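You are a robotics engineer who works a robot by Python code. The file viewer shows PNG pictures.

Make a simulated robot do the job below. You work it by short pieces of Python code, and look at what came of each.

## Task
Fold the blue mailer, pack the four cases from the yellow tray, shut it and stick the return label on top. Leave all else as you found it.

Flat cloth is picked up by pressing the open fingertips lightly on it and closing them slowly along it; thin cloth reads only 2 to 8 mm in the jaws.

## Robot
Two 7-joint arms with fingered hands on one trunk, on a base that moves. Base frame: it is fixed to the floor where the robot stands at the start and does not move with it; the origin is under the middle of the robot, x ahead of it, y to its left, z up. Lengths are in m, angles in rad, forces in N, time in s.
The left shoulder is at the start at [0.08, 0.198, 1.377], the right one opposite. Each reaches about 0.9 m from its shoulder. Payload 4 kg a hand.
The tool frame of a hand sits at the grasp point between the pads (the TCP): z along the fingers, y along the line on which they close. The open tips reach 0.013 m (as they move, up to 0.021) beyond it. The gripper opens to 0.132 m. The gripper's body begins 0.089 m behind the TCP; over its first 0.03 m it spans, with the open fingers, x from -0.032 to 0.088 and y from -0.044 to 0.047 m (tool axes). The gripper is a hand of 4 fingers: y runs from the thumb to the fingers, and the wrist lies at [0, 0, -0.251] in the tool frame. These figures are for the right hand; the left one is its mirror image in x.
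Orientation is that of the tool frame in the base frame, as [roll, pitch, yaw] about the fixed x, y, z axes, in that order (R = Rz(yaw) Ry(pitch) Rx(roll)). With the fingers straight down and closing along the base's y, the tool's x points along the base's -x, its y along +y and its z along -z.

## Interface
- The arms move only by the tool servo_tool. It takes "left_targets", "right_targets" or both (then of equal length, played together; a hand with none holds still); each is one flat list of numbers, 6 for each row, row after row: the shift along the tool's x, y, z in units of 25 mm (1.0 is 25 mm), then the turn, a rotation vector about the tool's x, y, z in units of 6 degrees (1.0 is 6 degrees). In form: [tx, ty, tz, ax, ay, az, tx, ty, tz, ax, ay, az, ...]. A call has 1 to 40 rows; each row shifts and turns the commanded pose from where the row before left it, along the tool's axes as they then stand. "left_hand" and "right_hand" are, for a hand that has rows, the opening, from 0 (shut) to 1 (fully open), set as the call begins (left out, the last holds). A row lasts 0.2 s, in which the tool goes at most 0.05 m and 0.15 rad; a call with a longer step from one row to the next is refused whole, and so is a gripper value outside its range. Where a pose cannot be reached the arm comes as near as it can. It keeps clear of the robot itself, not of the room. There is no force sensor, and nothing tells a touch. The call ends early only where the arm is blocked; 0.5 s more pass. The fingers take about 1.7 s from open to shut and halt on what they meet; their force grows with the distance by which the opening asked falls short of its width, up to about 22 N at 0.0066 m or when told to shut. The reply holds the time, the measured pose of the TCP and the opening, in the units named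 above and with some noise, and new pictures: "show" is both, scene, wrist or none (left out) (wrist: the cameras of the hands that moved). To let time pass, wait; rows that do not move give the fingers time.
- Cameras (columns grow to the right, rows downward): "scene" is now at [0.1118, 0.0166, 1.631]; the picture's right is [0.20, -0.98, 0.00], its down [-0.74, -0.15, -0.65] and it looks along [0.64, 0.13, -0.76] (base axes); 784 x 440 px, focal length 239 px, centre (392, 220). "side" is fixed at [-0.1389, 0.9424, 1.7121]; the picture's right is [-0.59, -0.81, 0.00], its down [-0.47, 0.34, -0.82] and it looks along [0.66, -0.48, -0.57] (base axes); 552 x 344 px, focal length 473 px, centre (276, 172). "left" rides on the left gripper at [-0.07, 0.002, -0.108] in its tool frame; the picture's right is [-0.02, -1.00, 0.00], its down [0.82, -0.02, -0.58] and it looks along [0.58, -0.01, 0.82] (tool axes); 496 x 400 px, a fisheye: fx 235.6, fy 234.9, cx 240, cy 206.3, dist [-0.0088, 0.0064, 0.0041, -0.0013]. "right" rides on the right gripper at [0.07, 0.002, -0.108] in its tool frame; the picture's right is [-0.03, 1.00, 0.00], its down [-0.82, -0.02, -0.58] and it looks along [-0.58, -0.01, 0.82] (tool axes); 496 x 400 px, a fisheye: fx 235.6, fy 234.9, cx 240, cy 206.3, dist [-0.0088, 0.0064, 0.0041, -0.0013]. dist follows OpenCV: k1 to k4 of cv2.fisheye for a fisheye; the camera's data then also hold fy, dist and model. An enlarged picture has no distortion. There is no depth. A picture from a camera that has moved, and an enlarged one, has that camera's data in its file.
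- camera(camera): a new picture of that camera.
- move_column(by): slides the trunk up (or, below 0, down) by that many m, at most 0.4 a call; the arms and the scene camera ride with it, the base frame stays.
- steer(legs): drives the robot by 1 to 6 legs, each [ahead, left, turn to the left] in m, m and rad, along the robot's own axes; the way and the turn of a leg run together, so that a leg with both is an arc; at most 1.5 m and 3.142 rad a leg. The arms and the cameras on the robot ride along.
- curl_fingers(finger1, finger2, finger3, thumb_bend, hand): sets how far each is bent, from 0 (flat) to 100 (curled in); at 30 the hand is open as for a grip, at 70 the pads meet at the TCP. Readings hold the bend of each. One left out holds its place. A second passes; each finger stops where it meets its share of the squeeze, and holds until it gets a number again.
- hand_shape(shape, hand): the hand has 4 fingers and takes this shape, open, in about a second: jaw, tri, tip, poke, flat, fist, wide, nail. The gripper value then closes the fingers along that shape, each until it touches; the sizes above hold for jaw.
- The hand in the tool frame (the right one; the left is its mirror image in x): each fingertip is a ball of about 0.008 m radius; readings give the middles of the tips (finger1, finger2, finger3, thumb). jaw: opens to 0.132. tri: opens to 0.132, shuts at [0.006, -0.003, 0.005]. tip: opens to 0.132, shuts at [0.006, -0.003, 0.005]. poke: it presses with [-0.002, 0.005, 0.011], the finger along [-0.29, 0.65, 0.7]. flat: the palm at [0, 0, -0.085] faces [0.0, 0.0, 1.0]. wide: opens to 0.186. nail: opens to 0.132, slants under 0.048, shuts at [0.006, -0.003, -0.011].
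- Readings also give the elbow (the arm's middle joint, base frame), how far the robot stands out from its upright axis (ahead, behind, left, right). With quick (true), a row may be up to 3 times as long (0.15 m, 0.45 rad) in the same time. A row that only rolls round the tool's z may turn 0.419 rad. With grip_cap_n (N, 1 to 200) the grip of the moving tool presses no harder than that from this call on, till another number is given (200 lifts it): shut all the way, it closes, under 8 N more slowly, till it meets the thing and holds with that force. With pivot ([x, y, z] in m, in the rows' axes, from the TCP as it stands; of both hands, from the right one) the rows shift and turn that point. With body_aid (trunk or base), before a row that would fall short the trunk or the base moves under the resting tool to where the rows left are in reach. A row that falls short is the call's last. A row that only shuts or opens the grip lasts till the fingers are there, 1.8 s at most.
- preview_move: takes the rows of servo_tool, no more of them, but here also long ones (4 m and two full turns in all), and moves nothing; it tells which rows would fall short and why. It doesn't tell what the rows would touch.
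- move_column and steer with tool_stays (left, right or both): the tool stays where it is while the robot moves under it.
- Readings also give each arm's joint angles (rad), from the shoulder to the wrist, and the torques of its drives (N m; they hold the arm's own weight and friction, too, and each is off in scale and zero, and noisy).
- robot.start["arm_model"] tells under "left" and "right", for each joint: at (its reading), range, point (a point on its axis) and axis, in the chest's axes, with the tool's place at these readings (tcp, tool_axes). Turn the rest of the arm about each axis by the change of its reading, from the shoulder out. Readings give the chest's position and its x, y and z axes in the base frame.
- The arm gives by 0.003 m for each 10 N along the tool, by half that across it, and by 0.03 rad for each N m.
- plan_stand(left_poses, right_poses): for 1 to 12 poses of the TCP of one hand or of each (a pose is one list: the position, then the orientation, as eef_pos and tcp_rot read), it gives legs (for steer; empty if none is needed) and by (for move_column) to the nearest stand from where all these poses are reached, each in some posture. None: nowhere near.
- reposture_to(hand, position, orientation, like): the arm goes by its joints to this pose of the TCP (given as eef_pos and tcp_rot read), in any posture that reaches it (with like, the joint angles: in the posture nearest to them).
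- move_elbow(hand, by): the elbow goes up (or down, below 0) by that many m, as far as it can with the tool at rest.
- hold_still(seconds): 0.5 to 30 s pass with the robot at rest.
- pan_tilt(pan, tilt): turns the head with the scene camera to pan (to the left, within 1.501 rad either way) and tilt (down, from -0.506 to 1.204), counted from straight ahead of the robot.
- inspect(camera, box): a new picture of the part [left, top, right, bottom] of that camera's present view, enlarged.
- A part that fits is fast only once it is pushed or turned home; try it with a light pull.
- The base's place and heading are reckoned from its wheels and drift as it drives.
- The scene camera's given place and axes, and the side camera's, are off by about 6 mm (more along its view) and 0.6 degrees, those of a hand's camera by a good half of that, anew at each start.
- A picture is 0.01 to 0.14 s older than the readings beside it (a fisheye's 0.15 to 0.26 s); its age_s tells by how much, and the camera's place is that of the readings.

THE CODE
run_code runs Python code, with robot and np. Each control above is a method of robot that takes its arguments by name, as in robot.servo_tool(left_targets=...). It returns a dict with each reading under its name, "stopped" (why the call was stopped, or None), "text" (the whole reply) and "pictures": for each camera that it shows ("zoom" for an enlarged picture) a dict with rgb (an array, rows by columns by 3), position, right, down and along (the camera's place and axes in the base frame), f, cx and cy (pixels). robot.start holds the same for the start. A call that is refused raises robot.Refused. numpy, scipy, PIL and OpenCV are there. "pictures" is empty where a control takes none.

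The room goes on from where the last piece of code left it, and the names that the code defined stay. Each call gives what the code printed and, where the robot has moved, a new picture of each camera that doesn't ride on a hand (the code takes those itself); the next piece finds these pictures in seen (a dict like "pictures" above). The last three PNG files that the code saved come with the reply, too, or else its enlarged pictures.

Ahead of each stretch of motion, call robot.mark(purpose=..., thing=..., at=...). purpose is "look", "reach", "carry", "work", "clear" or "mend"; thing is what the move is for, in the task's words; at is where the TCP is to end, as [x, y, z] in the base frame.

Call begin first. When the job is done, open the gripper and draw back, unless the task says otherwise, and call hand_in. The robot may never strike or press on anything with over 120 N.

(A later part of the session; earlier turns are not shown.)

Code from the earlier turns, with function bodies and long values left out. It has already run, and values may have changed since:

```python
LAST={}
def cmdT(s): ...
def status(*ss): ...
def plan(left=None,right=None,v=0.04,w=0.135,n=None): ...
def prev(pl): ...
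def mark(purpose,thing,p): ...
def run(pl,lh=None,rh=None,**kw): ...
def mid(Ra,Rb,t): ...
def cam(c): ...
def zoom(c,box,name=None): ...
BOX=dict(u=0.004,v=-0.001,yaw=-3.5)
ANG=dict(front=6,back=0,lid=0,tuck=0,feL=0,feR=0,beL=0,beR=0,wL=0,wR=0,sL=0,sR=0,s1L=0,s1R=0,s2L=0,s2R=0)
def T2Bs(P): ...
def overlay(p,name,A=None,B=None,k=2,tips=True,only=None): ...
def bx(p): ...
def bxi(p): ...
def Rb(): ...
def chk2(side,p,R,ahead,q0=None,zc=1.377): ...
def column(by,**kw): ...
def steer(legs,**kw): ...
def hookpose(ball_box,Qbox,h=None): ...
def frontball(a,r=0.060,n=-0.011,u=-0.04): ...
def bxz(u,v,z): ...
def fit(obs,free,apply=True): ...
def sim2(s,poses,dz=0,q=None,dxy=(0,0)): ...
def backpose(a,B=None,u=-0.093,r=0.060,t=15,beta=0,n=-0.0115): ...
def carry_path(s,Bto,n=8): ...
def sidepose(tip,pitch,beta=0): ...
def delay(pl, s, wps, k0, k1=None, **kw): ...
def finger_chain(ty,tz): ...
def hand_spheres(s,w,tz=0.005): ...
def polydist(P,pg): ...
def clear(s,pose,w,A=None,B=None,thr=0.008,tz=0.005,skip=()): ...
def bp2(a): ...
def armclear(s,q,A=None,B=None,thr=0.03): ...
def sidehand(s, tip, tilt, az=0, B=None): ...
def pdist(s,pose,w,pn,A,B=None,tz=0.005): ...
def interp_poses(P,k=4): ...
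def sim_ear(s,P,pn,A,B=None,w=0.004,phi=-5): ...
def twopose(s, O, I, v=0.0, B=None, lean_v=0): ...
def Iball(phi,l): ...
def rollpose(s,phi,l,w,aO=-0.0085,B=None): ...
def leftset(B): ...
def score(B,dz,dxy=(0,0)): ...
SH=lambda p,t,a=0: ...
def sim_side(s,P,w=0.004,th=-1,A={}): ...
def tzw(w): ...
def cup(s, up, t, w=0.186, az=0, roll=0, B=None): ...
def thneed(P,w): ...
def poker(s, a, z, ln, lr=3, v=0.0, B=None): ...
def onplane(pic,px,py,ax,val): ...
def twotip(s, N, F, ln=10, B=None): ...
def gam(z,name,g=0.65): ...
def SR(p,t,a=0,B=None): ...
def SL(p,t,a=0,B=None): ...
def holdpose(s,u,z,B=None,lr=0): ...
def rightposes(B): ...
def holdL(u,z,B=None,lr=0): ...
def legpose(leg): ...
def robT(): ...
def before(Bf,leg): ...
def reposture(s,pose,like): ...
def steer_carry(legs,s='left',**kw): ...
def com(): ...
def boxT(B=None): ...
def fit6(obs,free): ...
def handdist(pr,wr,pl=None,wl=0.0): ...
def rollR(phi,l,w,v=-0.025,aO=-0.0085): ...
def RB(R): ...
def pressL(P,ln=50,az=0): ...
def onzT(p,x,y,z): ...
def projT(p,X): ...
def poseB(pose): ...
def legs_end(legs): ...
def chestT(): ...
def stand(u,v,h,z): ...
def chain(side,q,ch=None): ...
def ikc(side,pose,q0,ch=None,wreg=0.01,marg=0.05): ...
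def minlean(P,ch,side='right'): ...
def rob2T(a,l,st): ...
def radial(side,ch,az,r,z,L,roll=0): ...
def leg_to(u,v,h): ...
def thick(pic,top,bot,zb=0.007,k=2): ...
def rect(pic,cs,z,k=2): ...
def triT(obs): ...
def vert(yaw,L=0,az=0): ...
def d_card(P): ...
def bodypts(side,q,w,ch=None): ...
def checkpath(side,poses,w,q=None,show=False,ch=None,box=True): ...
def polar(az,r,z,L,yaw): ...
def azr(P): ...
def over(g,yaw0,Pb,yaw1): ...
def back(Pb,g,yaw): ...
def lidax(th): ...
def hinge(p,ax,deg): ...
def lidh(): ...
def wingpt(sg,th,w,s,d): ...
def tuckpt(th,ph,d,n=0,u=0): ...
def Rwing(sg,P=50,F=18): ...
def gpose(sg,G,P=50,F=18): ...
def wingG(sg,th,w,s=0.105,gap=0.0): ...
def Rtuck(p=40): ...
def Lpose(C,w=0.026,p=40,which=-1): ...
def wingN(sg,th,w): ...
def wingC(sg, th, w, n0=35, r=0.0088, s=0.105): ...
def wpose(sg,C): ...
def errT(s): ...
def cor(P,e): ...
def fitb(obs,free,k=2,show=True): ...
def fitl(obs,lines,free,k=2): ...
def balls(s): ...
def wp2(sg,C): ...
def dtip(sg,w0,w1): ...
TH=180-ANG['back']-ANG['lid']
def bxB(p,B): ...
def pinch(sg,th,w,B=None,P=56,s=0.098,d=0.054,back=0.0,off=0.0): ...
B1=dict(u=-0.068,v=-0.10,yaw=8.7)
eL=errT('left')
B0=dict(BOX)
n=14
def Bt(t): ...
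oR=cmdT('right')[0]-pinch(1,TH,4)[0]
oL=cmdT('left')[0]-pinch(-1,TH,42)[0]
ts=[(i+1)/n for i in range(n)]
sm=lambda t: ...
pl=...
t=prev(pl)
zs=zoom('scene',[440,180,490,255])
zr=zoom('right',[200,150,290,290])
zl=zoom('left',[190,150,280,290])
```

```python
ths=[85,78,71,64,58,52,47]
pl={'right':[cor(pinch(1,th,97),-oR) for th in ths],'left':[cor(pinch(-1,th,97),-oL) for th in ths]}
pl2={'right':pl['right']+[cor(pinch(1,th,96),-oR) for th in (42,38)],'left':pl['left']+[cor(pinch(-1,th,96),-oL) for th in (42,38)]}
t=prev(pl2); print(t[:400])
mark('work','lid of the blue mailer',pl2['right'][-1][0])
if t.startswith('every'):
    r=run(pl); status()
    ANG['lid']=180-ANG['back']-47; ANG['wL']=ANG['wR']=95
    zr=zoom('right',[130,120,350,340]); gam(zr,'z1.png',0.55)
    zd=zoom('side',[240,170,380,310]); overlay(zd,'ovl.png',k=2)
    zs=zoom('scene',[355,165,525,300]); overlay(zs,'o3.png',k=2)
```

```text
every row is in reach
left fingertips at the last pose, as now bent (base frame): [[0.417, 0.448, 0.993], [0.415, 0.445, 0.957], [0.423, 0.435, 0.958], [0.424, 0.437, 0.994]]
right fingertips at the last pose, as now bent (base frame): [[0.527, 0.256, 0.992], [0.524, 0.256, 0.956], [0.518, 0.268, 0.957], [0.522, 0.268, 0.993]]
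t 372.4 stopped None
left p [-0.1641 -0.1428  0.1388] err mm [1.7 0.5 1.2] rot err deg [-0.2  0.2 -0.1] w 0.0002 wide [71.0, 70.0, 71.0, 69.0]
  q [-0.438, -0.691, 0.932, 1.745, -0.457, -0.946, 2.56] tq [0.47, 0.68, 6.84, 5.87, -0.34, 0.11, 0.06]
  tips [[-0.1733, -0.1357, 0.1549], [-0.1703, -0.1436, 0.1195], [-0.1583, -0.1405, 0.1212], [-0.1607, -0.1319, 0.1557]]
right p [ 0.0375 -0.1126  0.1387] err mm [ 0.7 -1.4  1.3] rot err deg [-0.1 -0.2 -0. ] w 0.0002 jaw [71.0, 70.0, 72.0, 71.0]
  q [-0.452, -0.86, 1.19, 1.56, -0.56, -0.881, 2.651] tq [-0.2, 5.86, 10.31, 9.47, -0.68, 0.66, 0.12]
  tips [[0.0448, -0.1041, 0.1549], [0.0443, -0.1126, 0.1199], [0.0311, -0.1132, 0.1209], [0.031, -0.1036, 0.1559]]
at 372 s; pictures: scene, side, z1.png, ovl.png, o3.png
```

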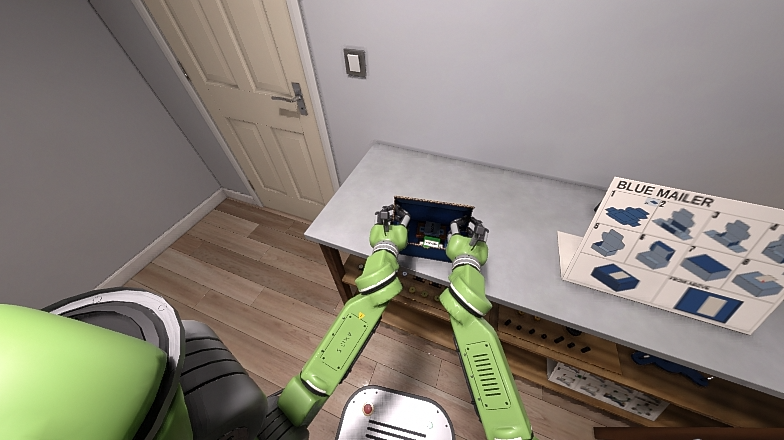

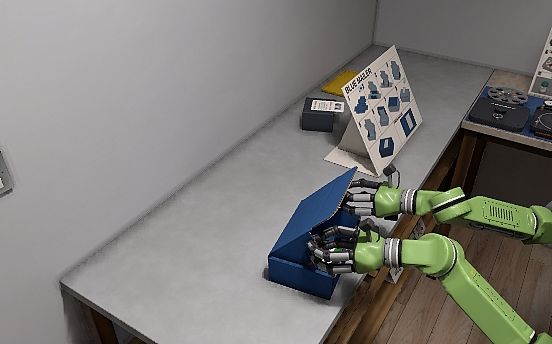

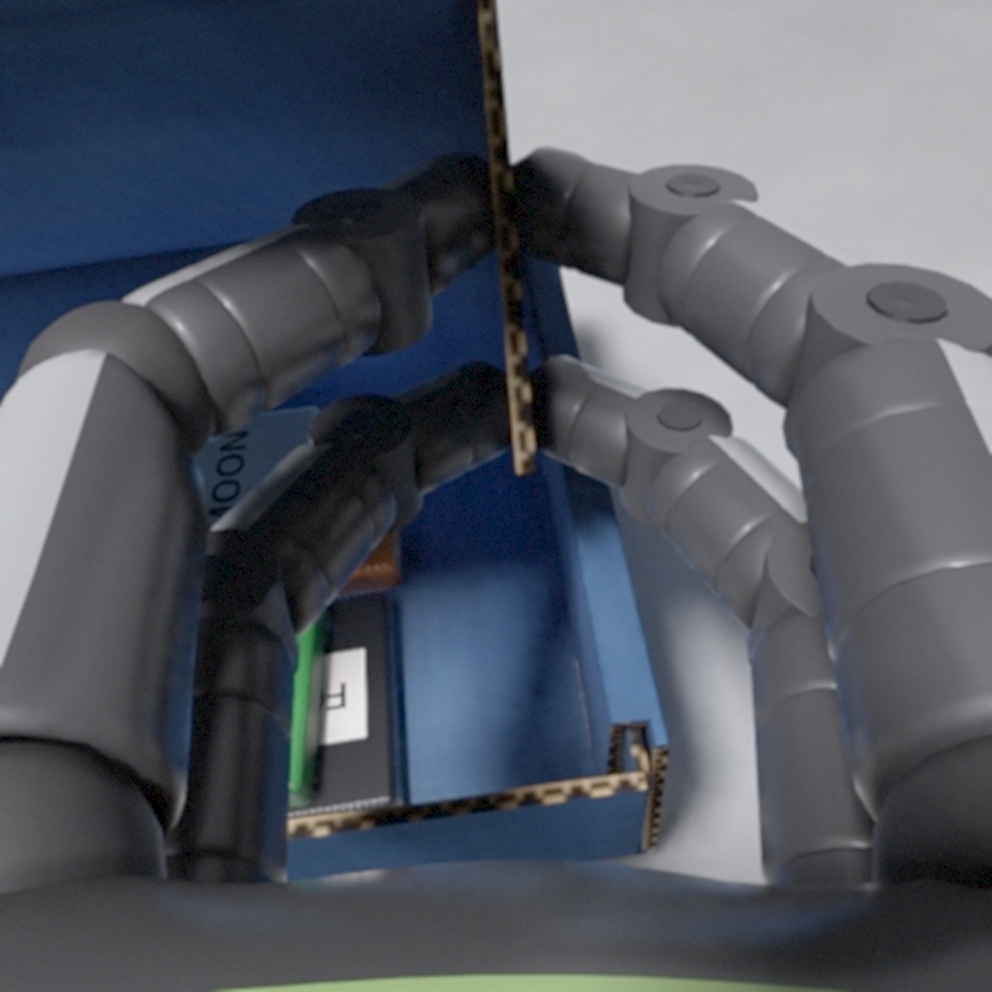

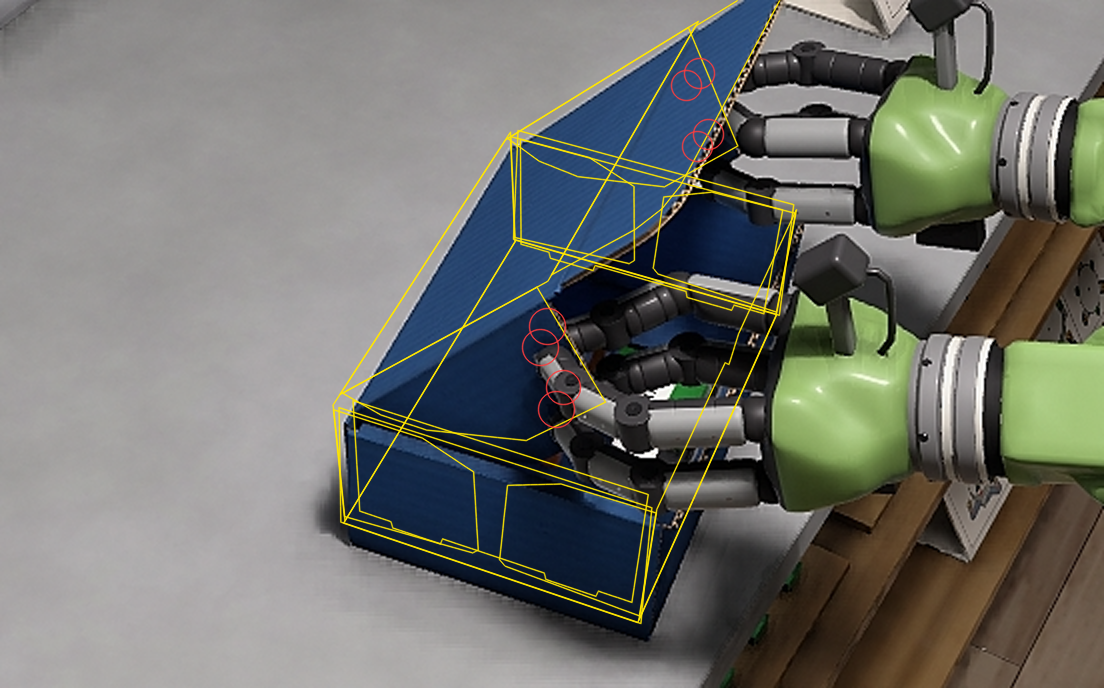

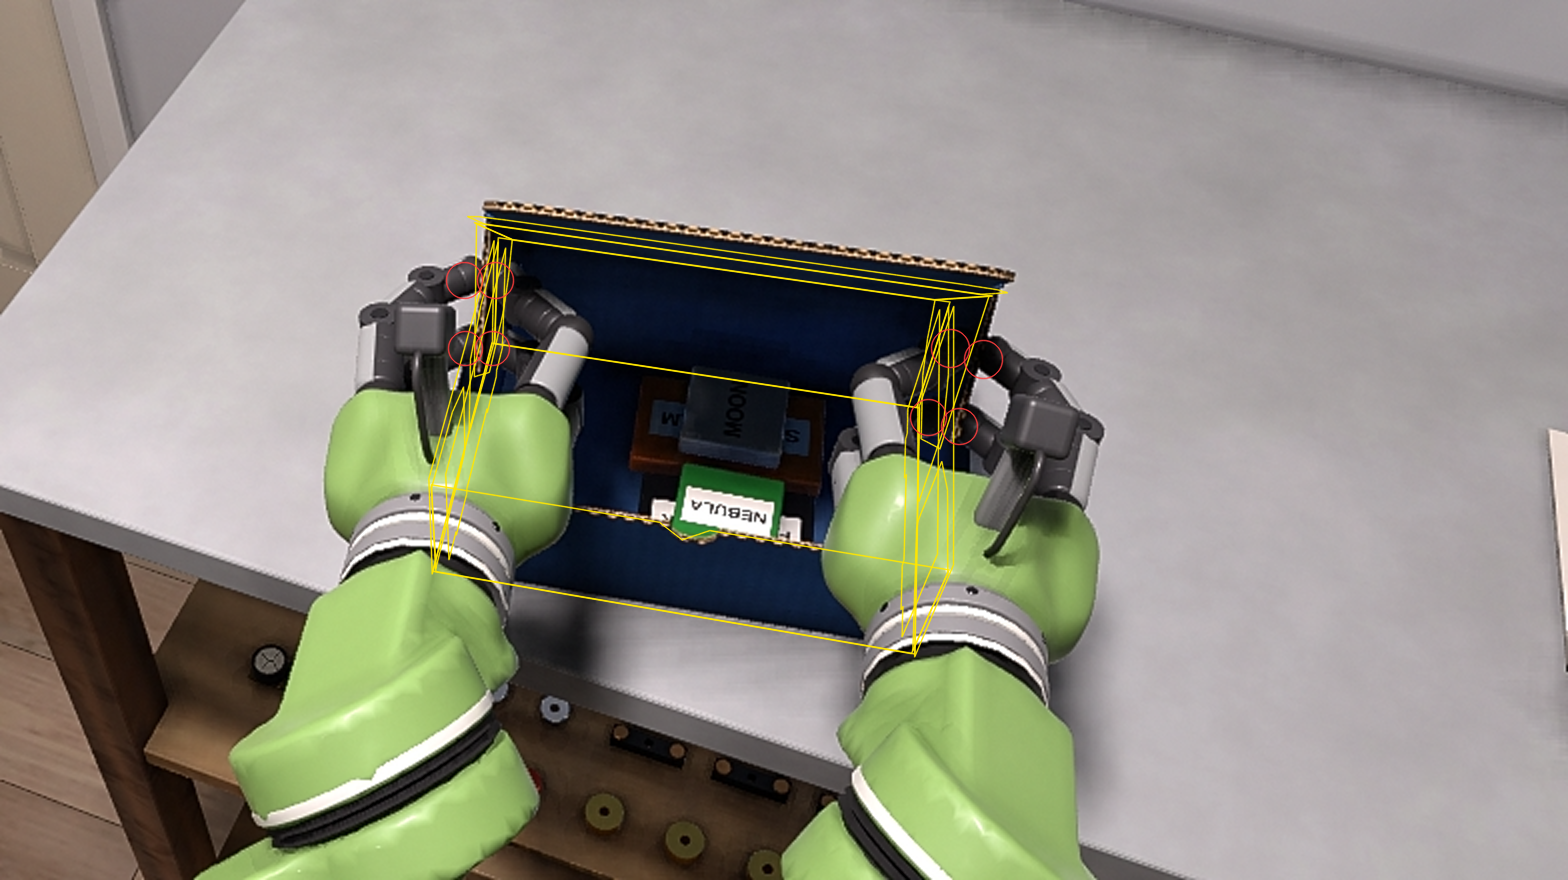

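```python
pl={'right':[cor(pinch(1,th,96),-oR) for th in (42,37)],'left':[cor(pinch(-1,th,96),-oL) for th in (42,37)]}
r=run(pl); status()
ANG['lid']=180-ANG['back']-37.5; ANG['wL']=ANG['wR']=94
print([np.round(b,4) for b in balls('right')])
p0,R0_=cmdT('right'); TH=37.5; UT=0.05
Tpre=Lpose(tuckpt(TH,0,0.066,u=UT)+np.array([0,0,0.032]))
w1=(p0-0.05*R0_[:,2]+[0,0,0.003],R0_)
w2=(p0-0.10*R0_[:,2]+[0,0,0.02],mid(R0_,Tpre[1],0.12))
w3=(bx([0.09,-0.155,0.20]),mid(R0_,Tpre[1],0.55))
w4=(bx([0.065,-0.125,0.25]),mid(R0_,Tpre[1],0.88))
pl=plan(right=[w1,w2,w3,w4,Tpre],v=0.04,w=0.14)
t=prev(pl); print(t[:200],len(pl['right']))
q=LAST['right_joint angles']; bl=bodypts('left',LAST['left_joint angles'],0.0)
for P in pl['right']:
    q,e,an=ikc('right',P,q,marg=0.02); brp=bodypts('right',q,0.026)
    print(np.round(bxi(P[0]),3),np.round(q,2),round(e*1000),clear('right',P,0.026,thr=0.01),min((round(1000*(np.linalg.norm(a-b)-ra-rb)),na,nb) for a,ra,na in bl for b,rb,nb in brp))
zd=zoom('side',[240,170,380,310]); gam(zd,'z1.png',0.7)
zr=zoom('right',[130,120,350,340]); gam(zr,'z2.png',0.55)
```

```text
t 373.4 stopped None
left p [-0.1646 -0.15    0.1197] err mm [0.7 1.  1.6] rot err deg [0.  0.1 0. ] w 0.0002 wide [71.0, 70.0, 71.0, 69.0]
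  q [-0.45, -0.665, 0.726, 1.742, -0.916, -0.67, 2.868] tq [0.22, 0.42, 6.05, 6.2, -0.36, -0.03, 0.01]
  tips [[-0.1732, -0.1457, 0.1371], [-0.1716, -0.1474, 0.1008], [-0.16, -0.1444, 0.1018], [-0.1605, -0.1422, 0.1381]]
right p [ 0.0389 -0.119   0.1182] err mm [ 0.3 -0.4  0.2] rot err deg [-0.1  0.   0.3] w 0.0002 jaw [71.0, 70.0, 72.0, 71.0]
  q [-0.461, -0.787, 0.934, 1.593, -1.014, -0.651, 2.972] tq [0.08, 5.33, 9.15, 9.49, -0.68, 0.33, 0.15]
  tips [[0.0464, -0.1134, 0.1355], [0.0454, -0.1157, 0.0996], [0.0322, -0.1166, 0.1007], [0.0327, -0.1134, 0.1368]]
[array([ 0.111 , -0.0305,  0.1275]), array([ 0.1097, -0.0327,  0.0916]), array([ 0.0966, -0.0316,  0.0927]), array([ 0.0975, -0.0284,  0.1288])]
every row is in reach
right fingertips at the last pose, as now bent (base frame): [[0.451, 0.302, 1.122], [0.47, 0.272, 1.123], [0.463, 0.267, 1.113], [0.444, 0.298, 1.111]] 15
[ 0.101 -0.056  0.112] [-0.51 -0.77  0.81  1.73 -1.   -0.72  2.98] 0 {'wR': ('far+tip', 9), 'sR': ('far+tip', 8)} (75, 'fore', 'wrist')
[ 0.099 -0.093  0.119] [-0.6  -0.84  0.74  1.89 -0.99 -0.81  2.98] 0 {} (78, 'fore', 'wrist')
[ 0.097 -0.126  0.132] [-0.66 -0.99  0.8   1.99 -0.92 -0.87  2.83] 0 {} (87, 'fore', 'wrist')
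[ 0.096 -0.137  0.144] [-0.66 -1.09  0.88  2.03 -0.81 -0.87  2.61] 0 {} (88, 'wrist', 'knuckle')
[ 0.095 -0.141  0.156] [-0.63 -1.13  0.93  2.08 -0.65 -0.89  2.34] 0 {} (88, 'wrist', 'knuckle')
[ 0.093 -0.145  0.167] [-0.61 -1.13  0.94  2.15 -0.47 -0.96  2.08] 0 {} (90, 'wrist', 'knuckle')
[ 0.092 -0.148  0.179] [-0.59 -1.13  0.98  2.2  -0.32 -1.06  1.86] 0 {} (92, 'wrist', 'knuckle')
[ 0.091 -0.152  0.191] [-0.58 -1.13  1.04  2.22 -0.19 -1.19  1.68] 0 {} (96, 'wrist', 'knuckle')
[ 0.089 -0.153  0.203] [-0.58 -1.13  1.14  2.21 -0.08 -1.34  1.54] 0 {} (100, 'wrist', 'knuckle')
[ 0.083 -0.146  0.214] [-0.57 -1.11  1.27  2.13  0.01 -1.49  1.43] 0 {} (103, 'wrist', 'knuckle')
[ 0.077 -0.139  0.226] [-0.57 -1.08  1.41  2.03  0.09 -1.64  1.33] 0 {} (107, 'wrist', 'knuckle')
[ 0.071 -0.132  0.238] [-0.58 -1.04  1.54  1.91  0.15 -1.78  1.25] 0 {} (112, 'wrist', 'knuckle')
[ 0.065 -0.125  0.25 ] [-0.59 -0.96  1.64  1.77  0.2  -1.93  1.18] 0 {} (119, 'wrist', 'knuckle')
[ 0.055 -0.095  0.254] [-0.57 -0.71  1.64  1.57  0.27 -2.05  1.09] 0 {} (115, 'cam', 'knuckle')
[ 0.05  -0.078  0.256] [-0.56 -0.6   1.64  1.46  0.29 -2.09  1.04] 0 {} (112, 'cam', 'knuckle')
at 373 s; pictures: scene, side, z1.png, z2.png
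```

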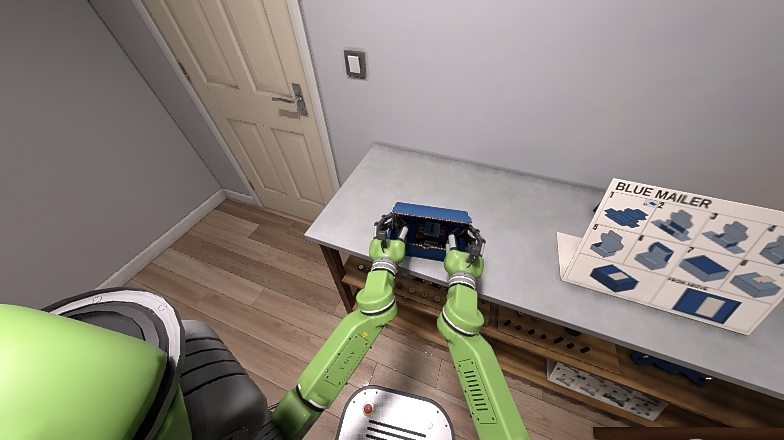

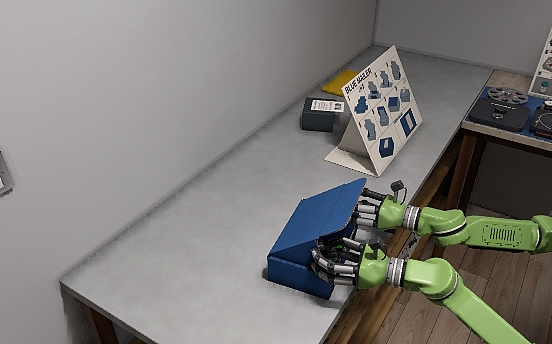

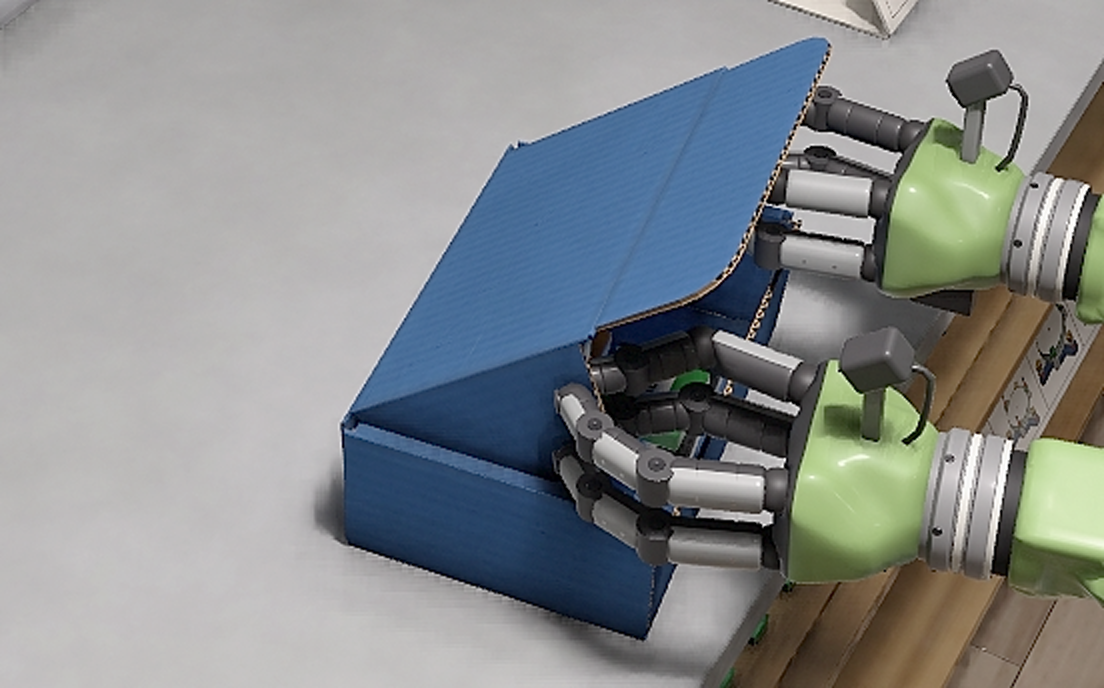

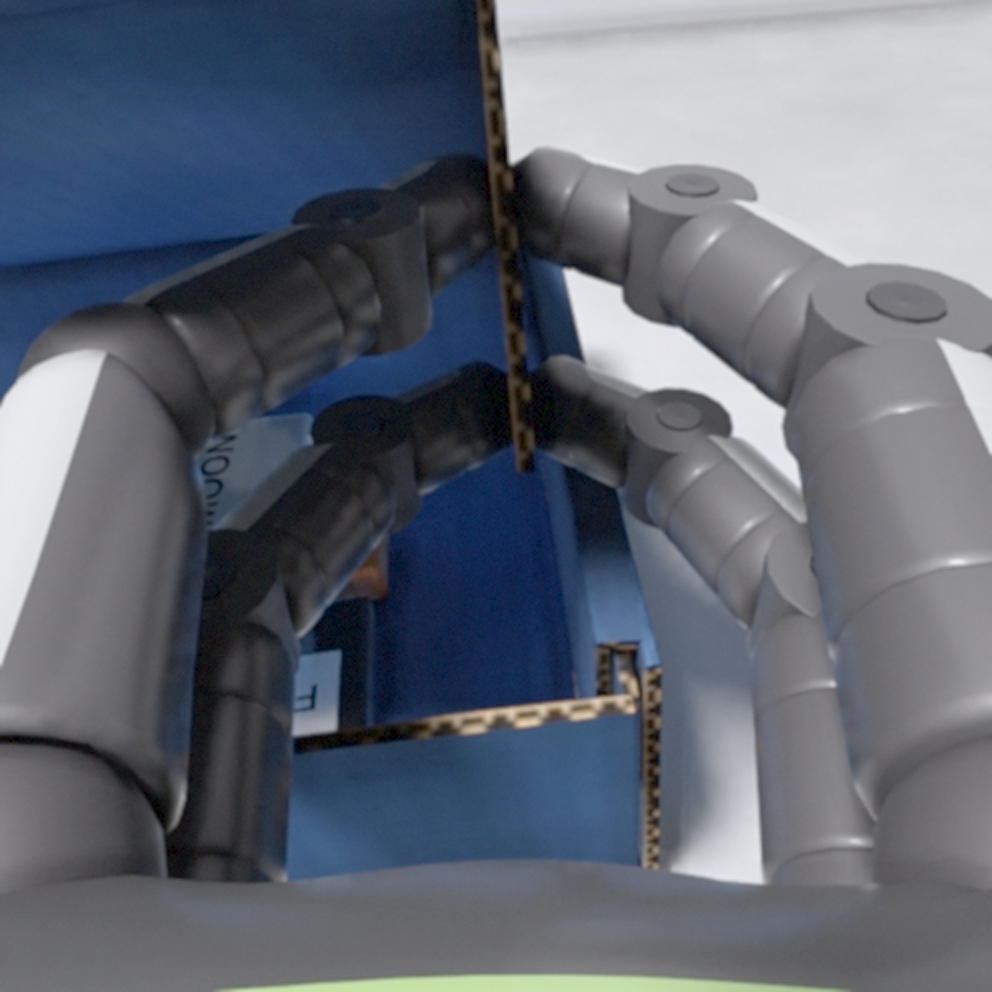

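```python
w1=(p0-0.045*R0_[:,2]+[0,0,0.003],R0_)
w2=(bx([0.125,-0.115,0.135]),mid(R0_,Tpre[1],0.12))
w3=(bx([0.125,-0.135,0.205]),mid(R0_,Tpre[1],0.55))
w4=(bx([0.08,-0.112,0.252]),mid(R0_,Tpre[1],0.88))
pl=plan(right=[w1,w2,w3,w4,Tpre],v=0.04,w=0.14)
pl['right']=[(p0+[0,0,0.001],R0_)]*2+pl['right']
t=prev(pl); print(t[:30],len(pl['right']))
print([clear('right',P,0.026,thr=0.008) for P in pl['right']])
mark('reach','tuck flap of the blue mailer',Tpre[0])
if t.startswith('every'):
    r=run(pl,rh=0.2); status()
    pr=cam('right'); overlay(pr,'ovr.png',k=2)
    zd=zoom('side',[240,150,380,310]); gam(zd,'z1.png',0.7)
    zs=zoom('scene',[355,165,525,300]); overlay(zs,'o3.png',k=2)
```

```text
every row is in reach
right fi 17
[{'sR': ('far+tip', 7)}, {'sR': ('far+tip', 7)}, {}, {}, {}, {}, {}, {}, {}, {}, {}, {}, {}, {}, {}, {}, {}]
t 377.3 stopped None
left p [-0.1644 -0.1493  0.1183] err mm [0.9 1.7 0.2] rot err deg [-0.   0.2 -0.1] w 0.0003 wide [71.0, 70.0, 71.0, 69.0]
  q [-0.45, -0.663, 0.724, 1.74, -0.918, -0.67, 2.868] tq [0.28, 0.42, 6.66, 6.33, -0.14, 0.18, -0.06]
  tips [[-0.1729, -0.1451, 0.1358], [-0.172, -0.1464, 0.0994], [-0.1587, -0.1447, 0.1], [-0.16, -0.1433, 0.1375]]
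right p [-0.006  -0.1713  0.2646] err mm [ 0.7 -1.5  0.4] rot err deg [-0.  -0.   0.2] w 0.0261 jaw [62.0, 62.0, 62.0, 62.0]
  q [-0.562, -0.632, 1.679, 1.438, 0.278, -2.073, 1.037] tq [-0.05, 7.32, 10.66, 7.23, -0.39, 0.45, 0.01]
  tips [[-0.0259, -0.1572, 0.2763], [0.0092, -0.1513, 0.279], [0.0127, -0.1778, 0.2453], [-0.0222, -0.1834, 0.2456]]
at 377 s; pictures: scene, side, ovr.png, z1.png, o3.png
```

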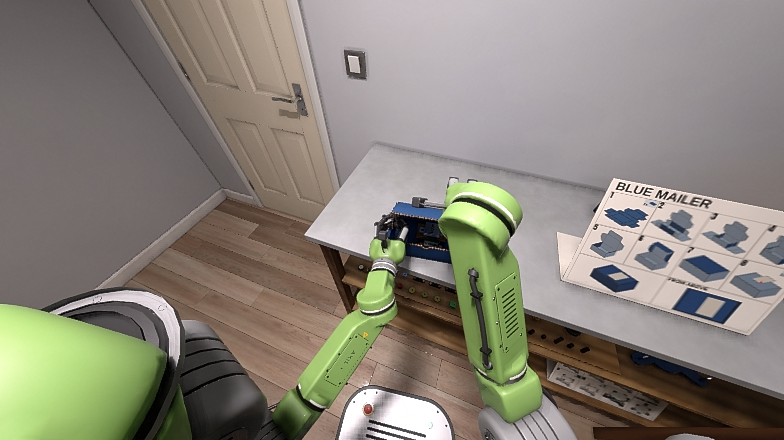

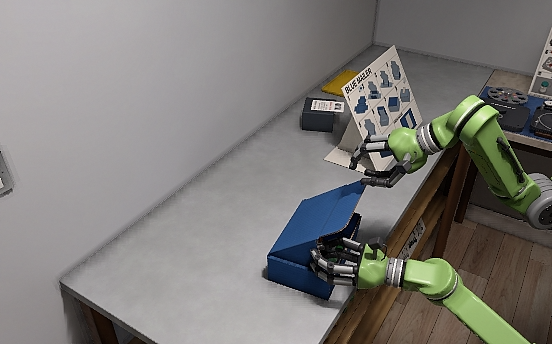

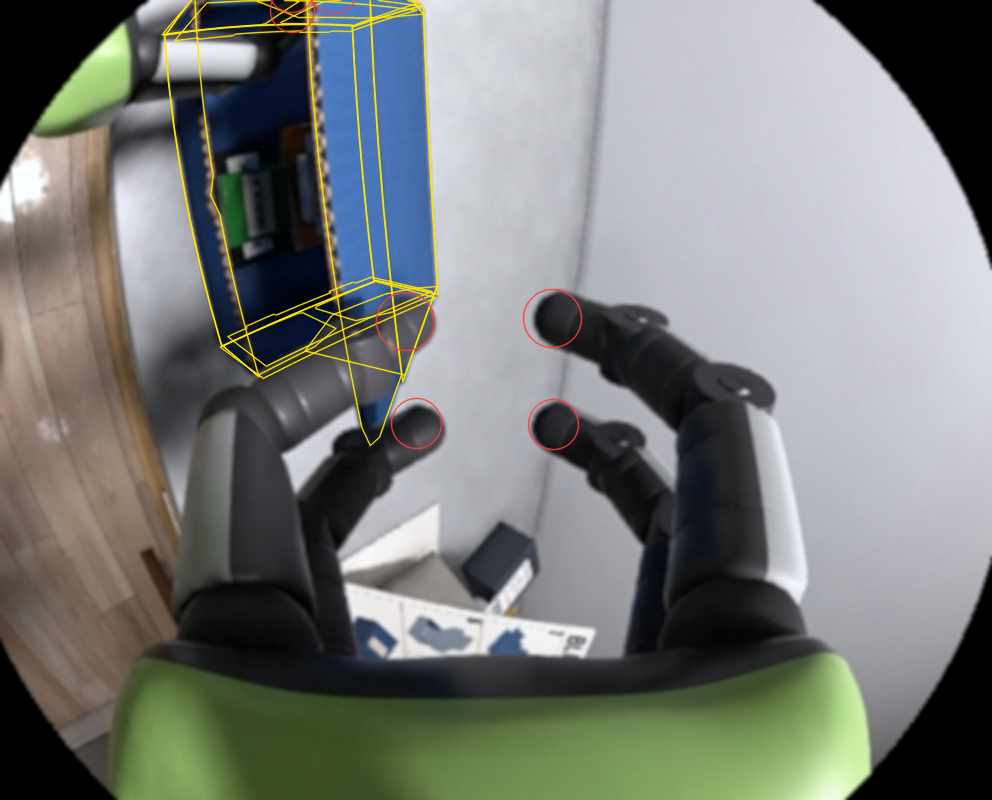

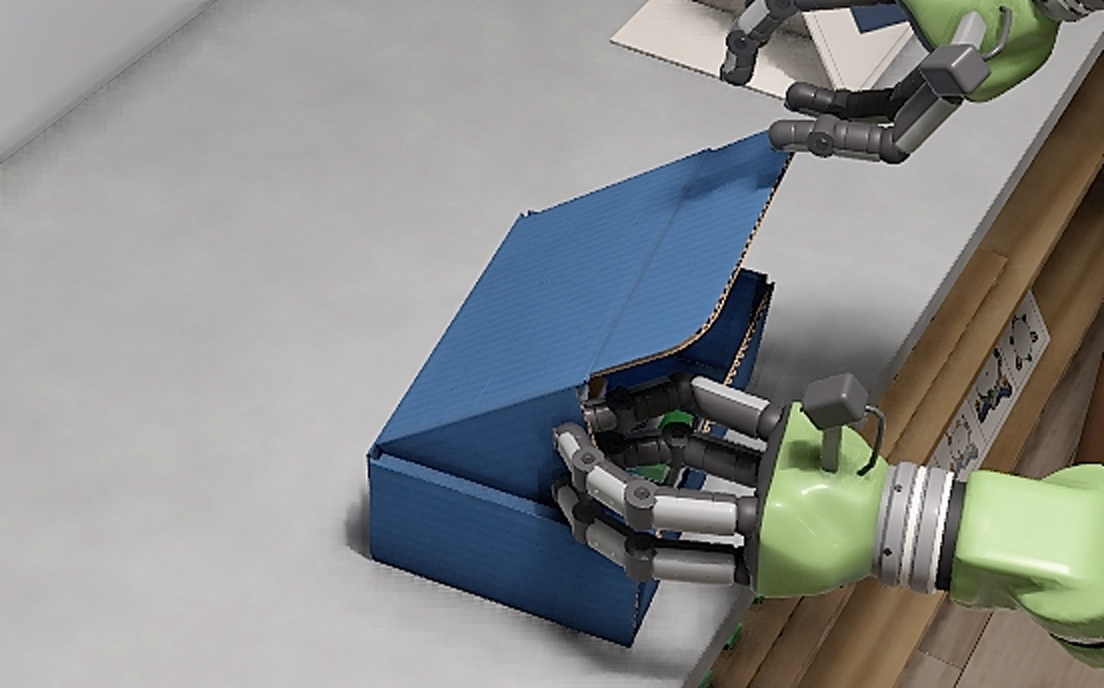

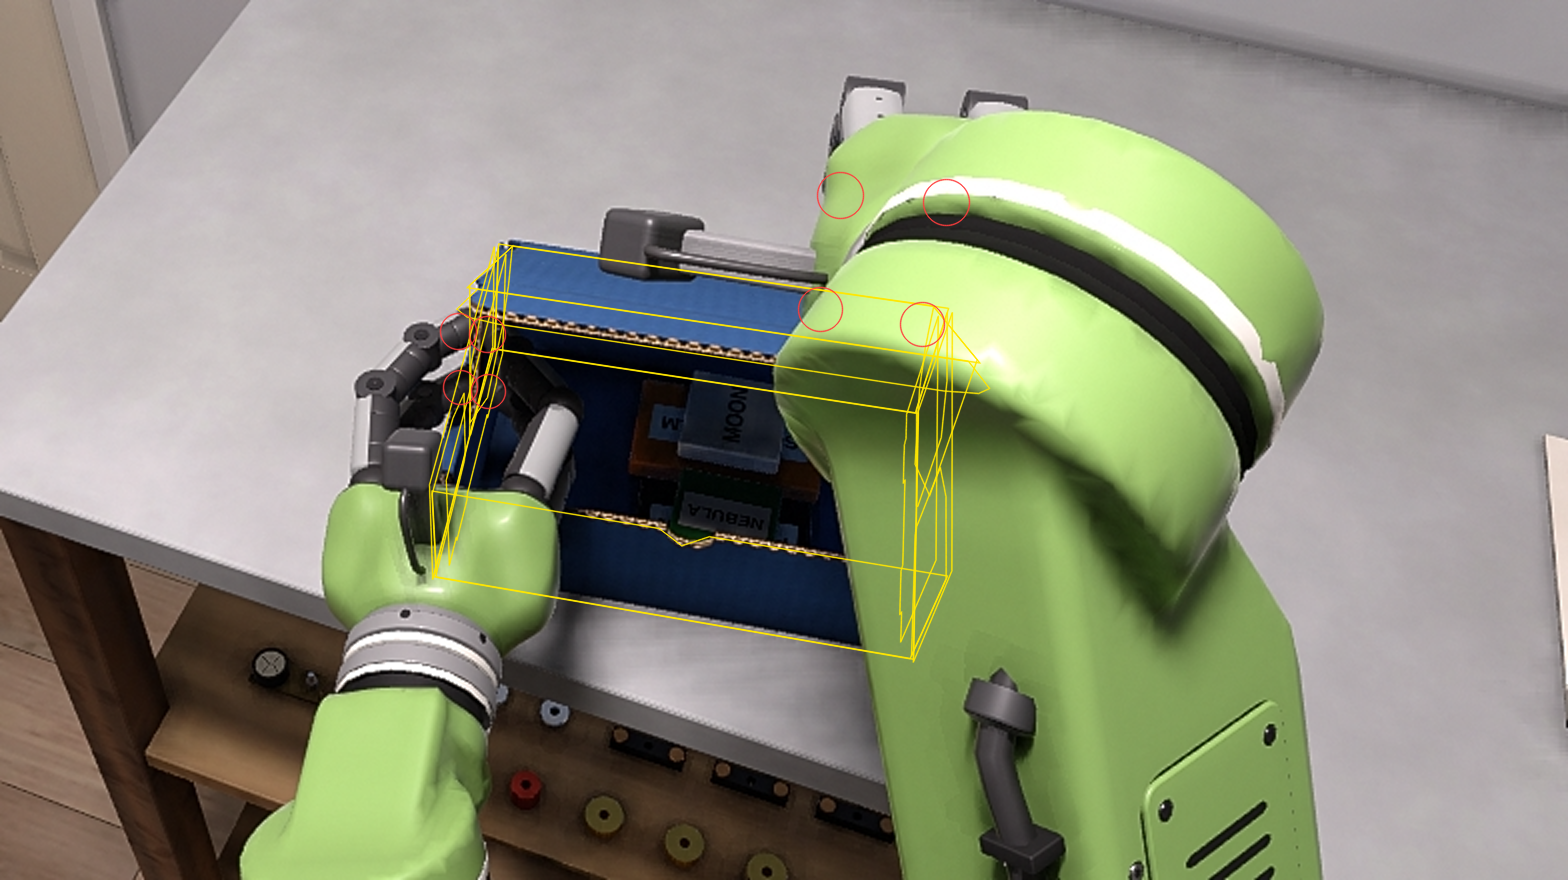

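```python
status()
print(BOX, ANG)
```

```text
t 377.3 stopped None
left p [-0.1644 -0.1493  0.1183] err mm [0.9 1.7 0.2] rot err deg [-0.   0.2 -0.1] w 0.0003 wide [71.0, 70.0, 71.0, 69.0]
  q [-0.45, -0.663, 0.724, 1.74, -0.918, -0.67, 2.868] tq [0.28, 0.42, 6.66, 6.33, -0.14, 0.18, -0.06]
  tips [[-0.1729, -0.1451, 0.1358], [-0.172, -0.1464, 0.0994], [-0.1587, -0.1447, 0.1], [-0.16, -0.1433, 0.1375]]
right p [-0.006  -0.1713  0.2646] err mm [ 0.7 -1.5  0.4] rot err deg [-0.  -0.   0.2] w 0.0261 jaw [62.0, 62.0, 62.0, 62.0]
  q [-0.562, -0.632, 1.679, 1.438, 0.278, -2.073, 1.037] tq [-0.05, 7.32, 10.66, 7.23, -0.39, 0.45, 0.01]
  tips [[-0.0259, -0.1572, 0.2763], [0.0092, -0.1513, 0.279], [0.0127, -0.1778, 0.2453], [-0.0222, -0.1834, 0.2456]]
{'u': -0.068, 'v': -0.1, 'yaw': 8.7} {'front': np.float64(87.39050322265228), 'back': np.float64(86.03079021734841), 'lid': np.float64(56.46920978265159), 'tuck': np.float64(0.13207240777269796), 'feL': 90, 'feR': 90, 'beL': 90, 'beR': 90, 'wL': 94, 'wR': 94, 'sL': 90, 'sR': 90, 's1L': 90, 's1R': 88, 's2L': 90, 's2R': 92}
at 377 s; pictures: none, as the robot has not moved
```

```python
zs=zoom('scene',[330,140,550,310]); gam(zs,'a.png')
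zd=zoom('side',[220,130,400,320]); gam(zd,'b.png')
pr=cam('right'); gam(pr,'c.png')
```

```text
[ 0.     -0.766   0.6428]
at 377 s; pictures: a.png, b.png, c.png
```

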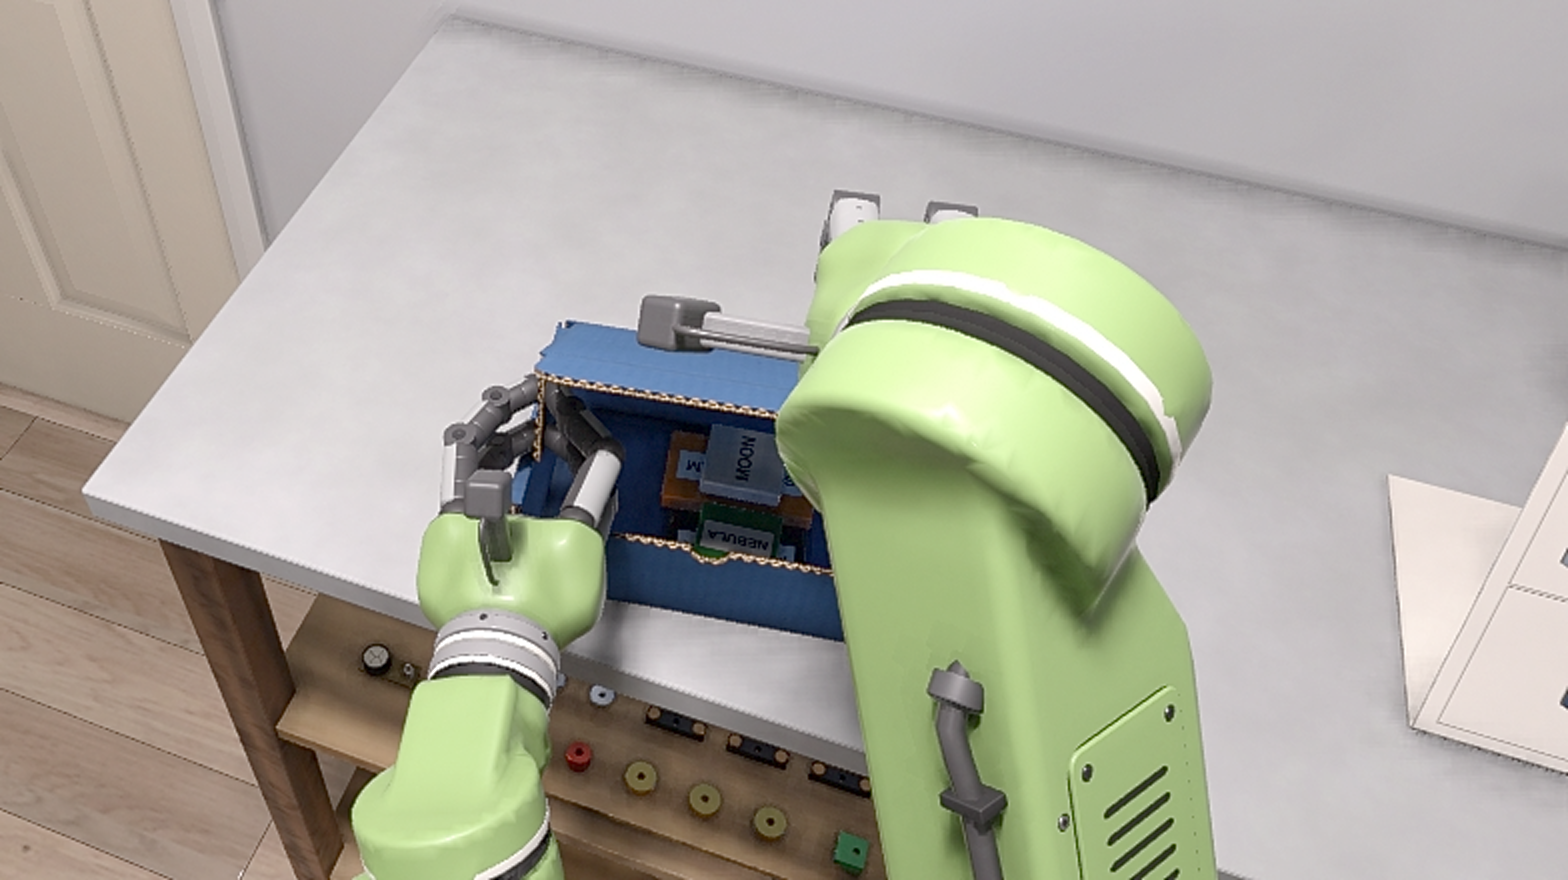

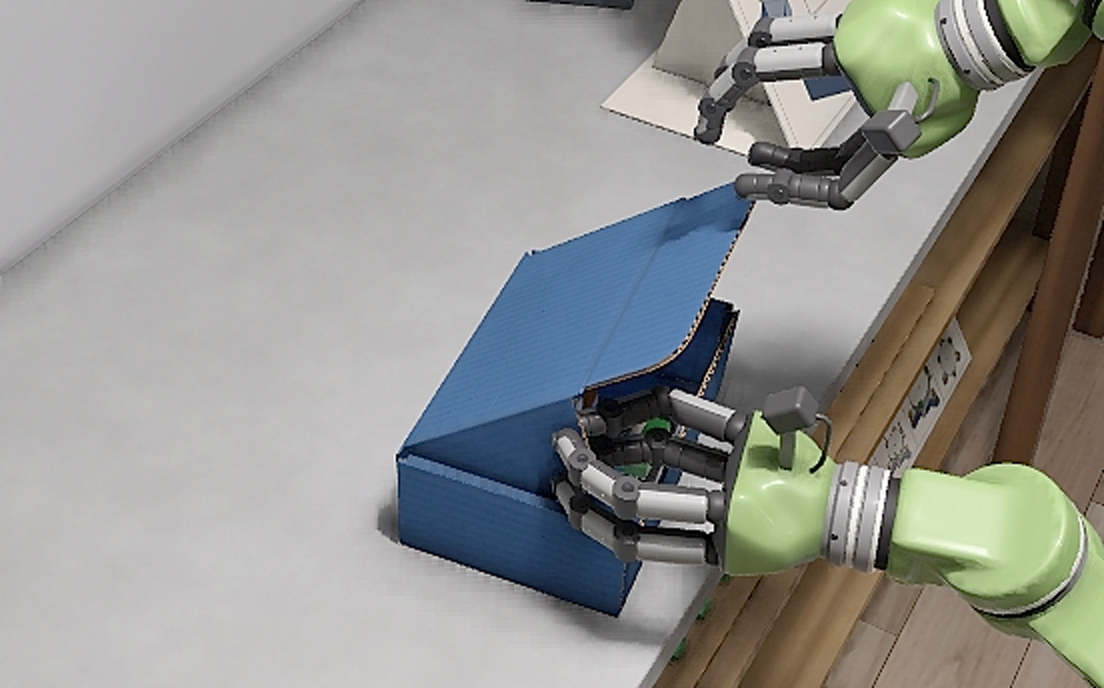

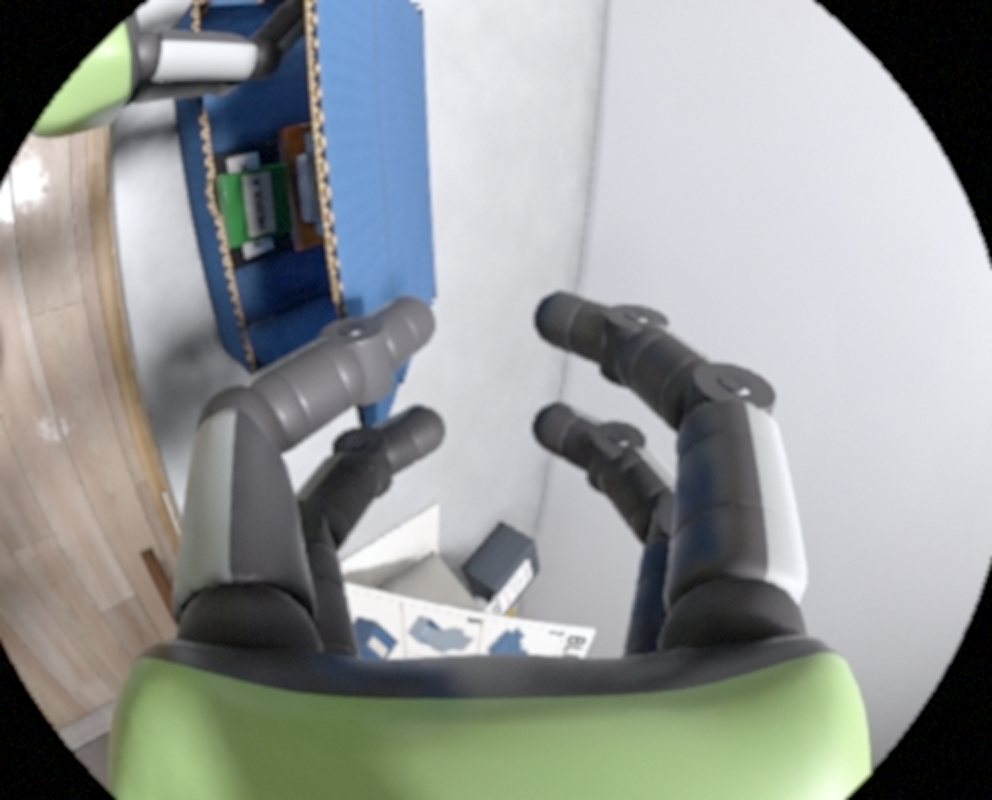

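```python
def AA(th,ph): return {'lid':180-ANG['back']-th,'tuck':ph}
UT=0.05
path=[]
for ph,d in [(0,0.066),(12,0.066),(24,0.066),(36,0.067),(48,0.068)]:
    P=Lpose(tuckpt(TH,ph,d,0.0093,UT)); path.append(P)
    print(ph,np.round(P[0],4),clear('right',P,0.026,AA(TH,ph),thr=0.01),handdist(P,0.026),clear('left',cmdT('left'),0.0,AA(TH,ph),thr=0.01,skip=('wL',)))
print(TH)
pl=plan(right=path,v=0.012); print(len(pl['right']),prev(pl))
```

```text
0 [-0.0076 -0.1642  0.2396] {'tuck': ('cam-f2', -5)} (97, 'camera', 'camera') {'sL': ('far+f2', 6), 's2L': ('far+tip', 7)}
12 [-0.0063 -0.173   0.2288] {'tuck': ('cam-f2', -4)} (89, 'camera', 'camera') {'sL': ('far+f2', 6), 's2L': ('far+tip', 7)}
24 [-0.0053 -0.1793  0.2164] {'tuck': ('cam-f2', -3)} (82, 'camera', 'camera') {'sL': ('far+f2', 6), 's2L': ('far+tip', 7)}
36 [-0.0046 -0.184   0.203 ] {'tuck': ('cam-f2', -2)} (74, 'camera', 'camera') {'sL': ('far+f2', 6), 's2L': ('far+tip', 7)}
48 [-0.0043 -0.1858  0.1888] {'tuck': ('cam-tip', -2)} (67, 'camera', 'camera') {'tuck': ('cam-f0', 7), 'sL': ('far+f2', 6), 's2L': ('far+tip', 7)}
37.5
8 every row is in reach
right fingertips at the last pose, as now bent (base frame): [[0.446, 0.3, 1.057], [0.465, 0.269, 1.058], [0.441, 0.255, 1.025], [0.423, 0.286, 1.025]]
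at 377 s; pictures: scene, side
```

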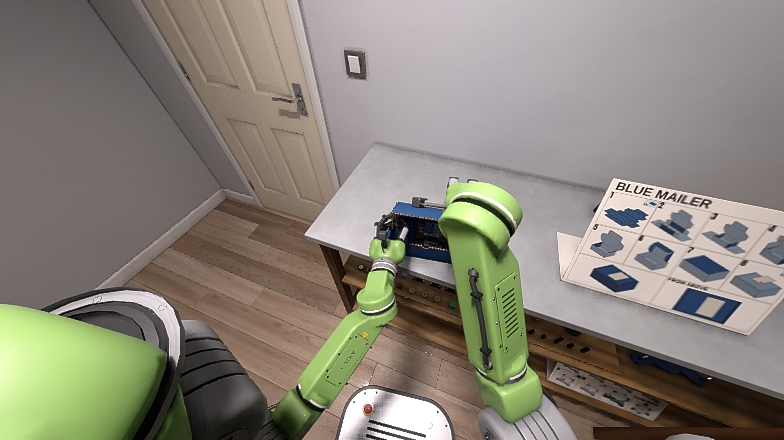

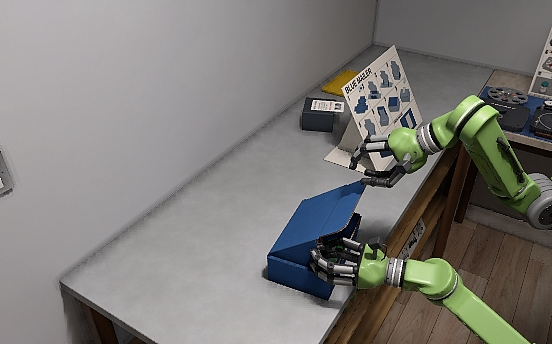

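```python
path=[Lpose(tuckpt(TH,ph,d,0.0093,UT)) for ph,d in [(0,0.066),(12,0.066),(24,0.066),(36,0.066),(46,0.066)]]
mark('work','tuck flap of the blue mailer',path[-1][0])
pl=plan(right=path,v=0.012); r=run(pl); status()
zd=zoom('side',[220,130,400,320]); gam(zd,'b.png'); overlay(zd,'a.png',AA(TH,47),only=('lid','tuck','front'))
pr=cam('right'); overlay(pr,'c.png',AA(TH,47),only=('lid','tuck','front'))
```

```text
t 379.4 stopped None
left p [-0.164  -0.1495  0.1186] err mm [1.3 1.5 0.5] rot err deg [0.3 0.3 0.1] w 0.0006 wide [71.0, 69.0, 72.0, 69.0]
  q [-0.45, -0.691, 0.77, 1.691, -0.979, -0.651, 2.923] tq [0.6, 1.53, 9.53, 9.26, -1.11, 0.16, 0.04]
  tips [[-0.1725, -0.1453, 0.1361], [-0.1727, -0.1456, 0.0998], [-0.1594, -0.144, 0.1001], [-0.1596, -0.1436, 0.1378]]
right p [-0.0043 -0.1848  0.1932] err mm [ 0.3 -0.9  1.8] rot err deg [0.1 0.2 0.2] w 0.026 jaw [62.0, 62.0, 62.0, 62.0]
  q [-0.588, -0.733, 1.421, 1.653, 0.166, -1.888, 1.016] tq [-0.69, 4.14, 7.8, 6.04, -0.05, 0.06, 0.01]
  tips [[-0.0242, -0.1707, 0.205], [0.0109, -0.1648, 0.2076], [0.0143, -0.1912, 0.1738], [-0.0213, -0.1972, 0.1739]]
at 379 s; pictures: scene, side, b.png, a.png, c.png
```

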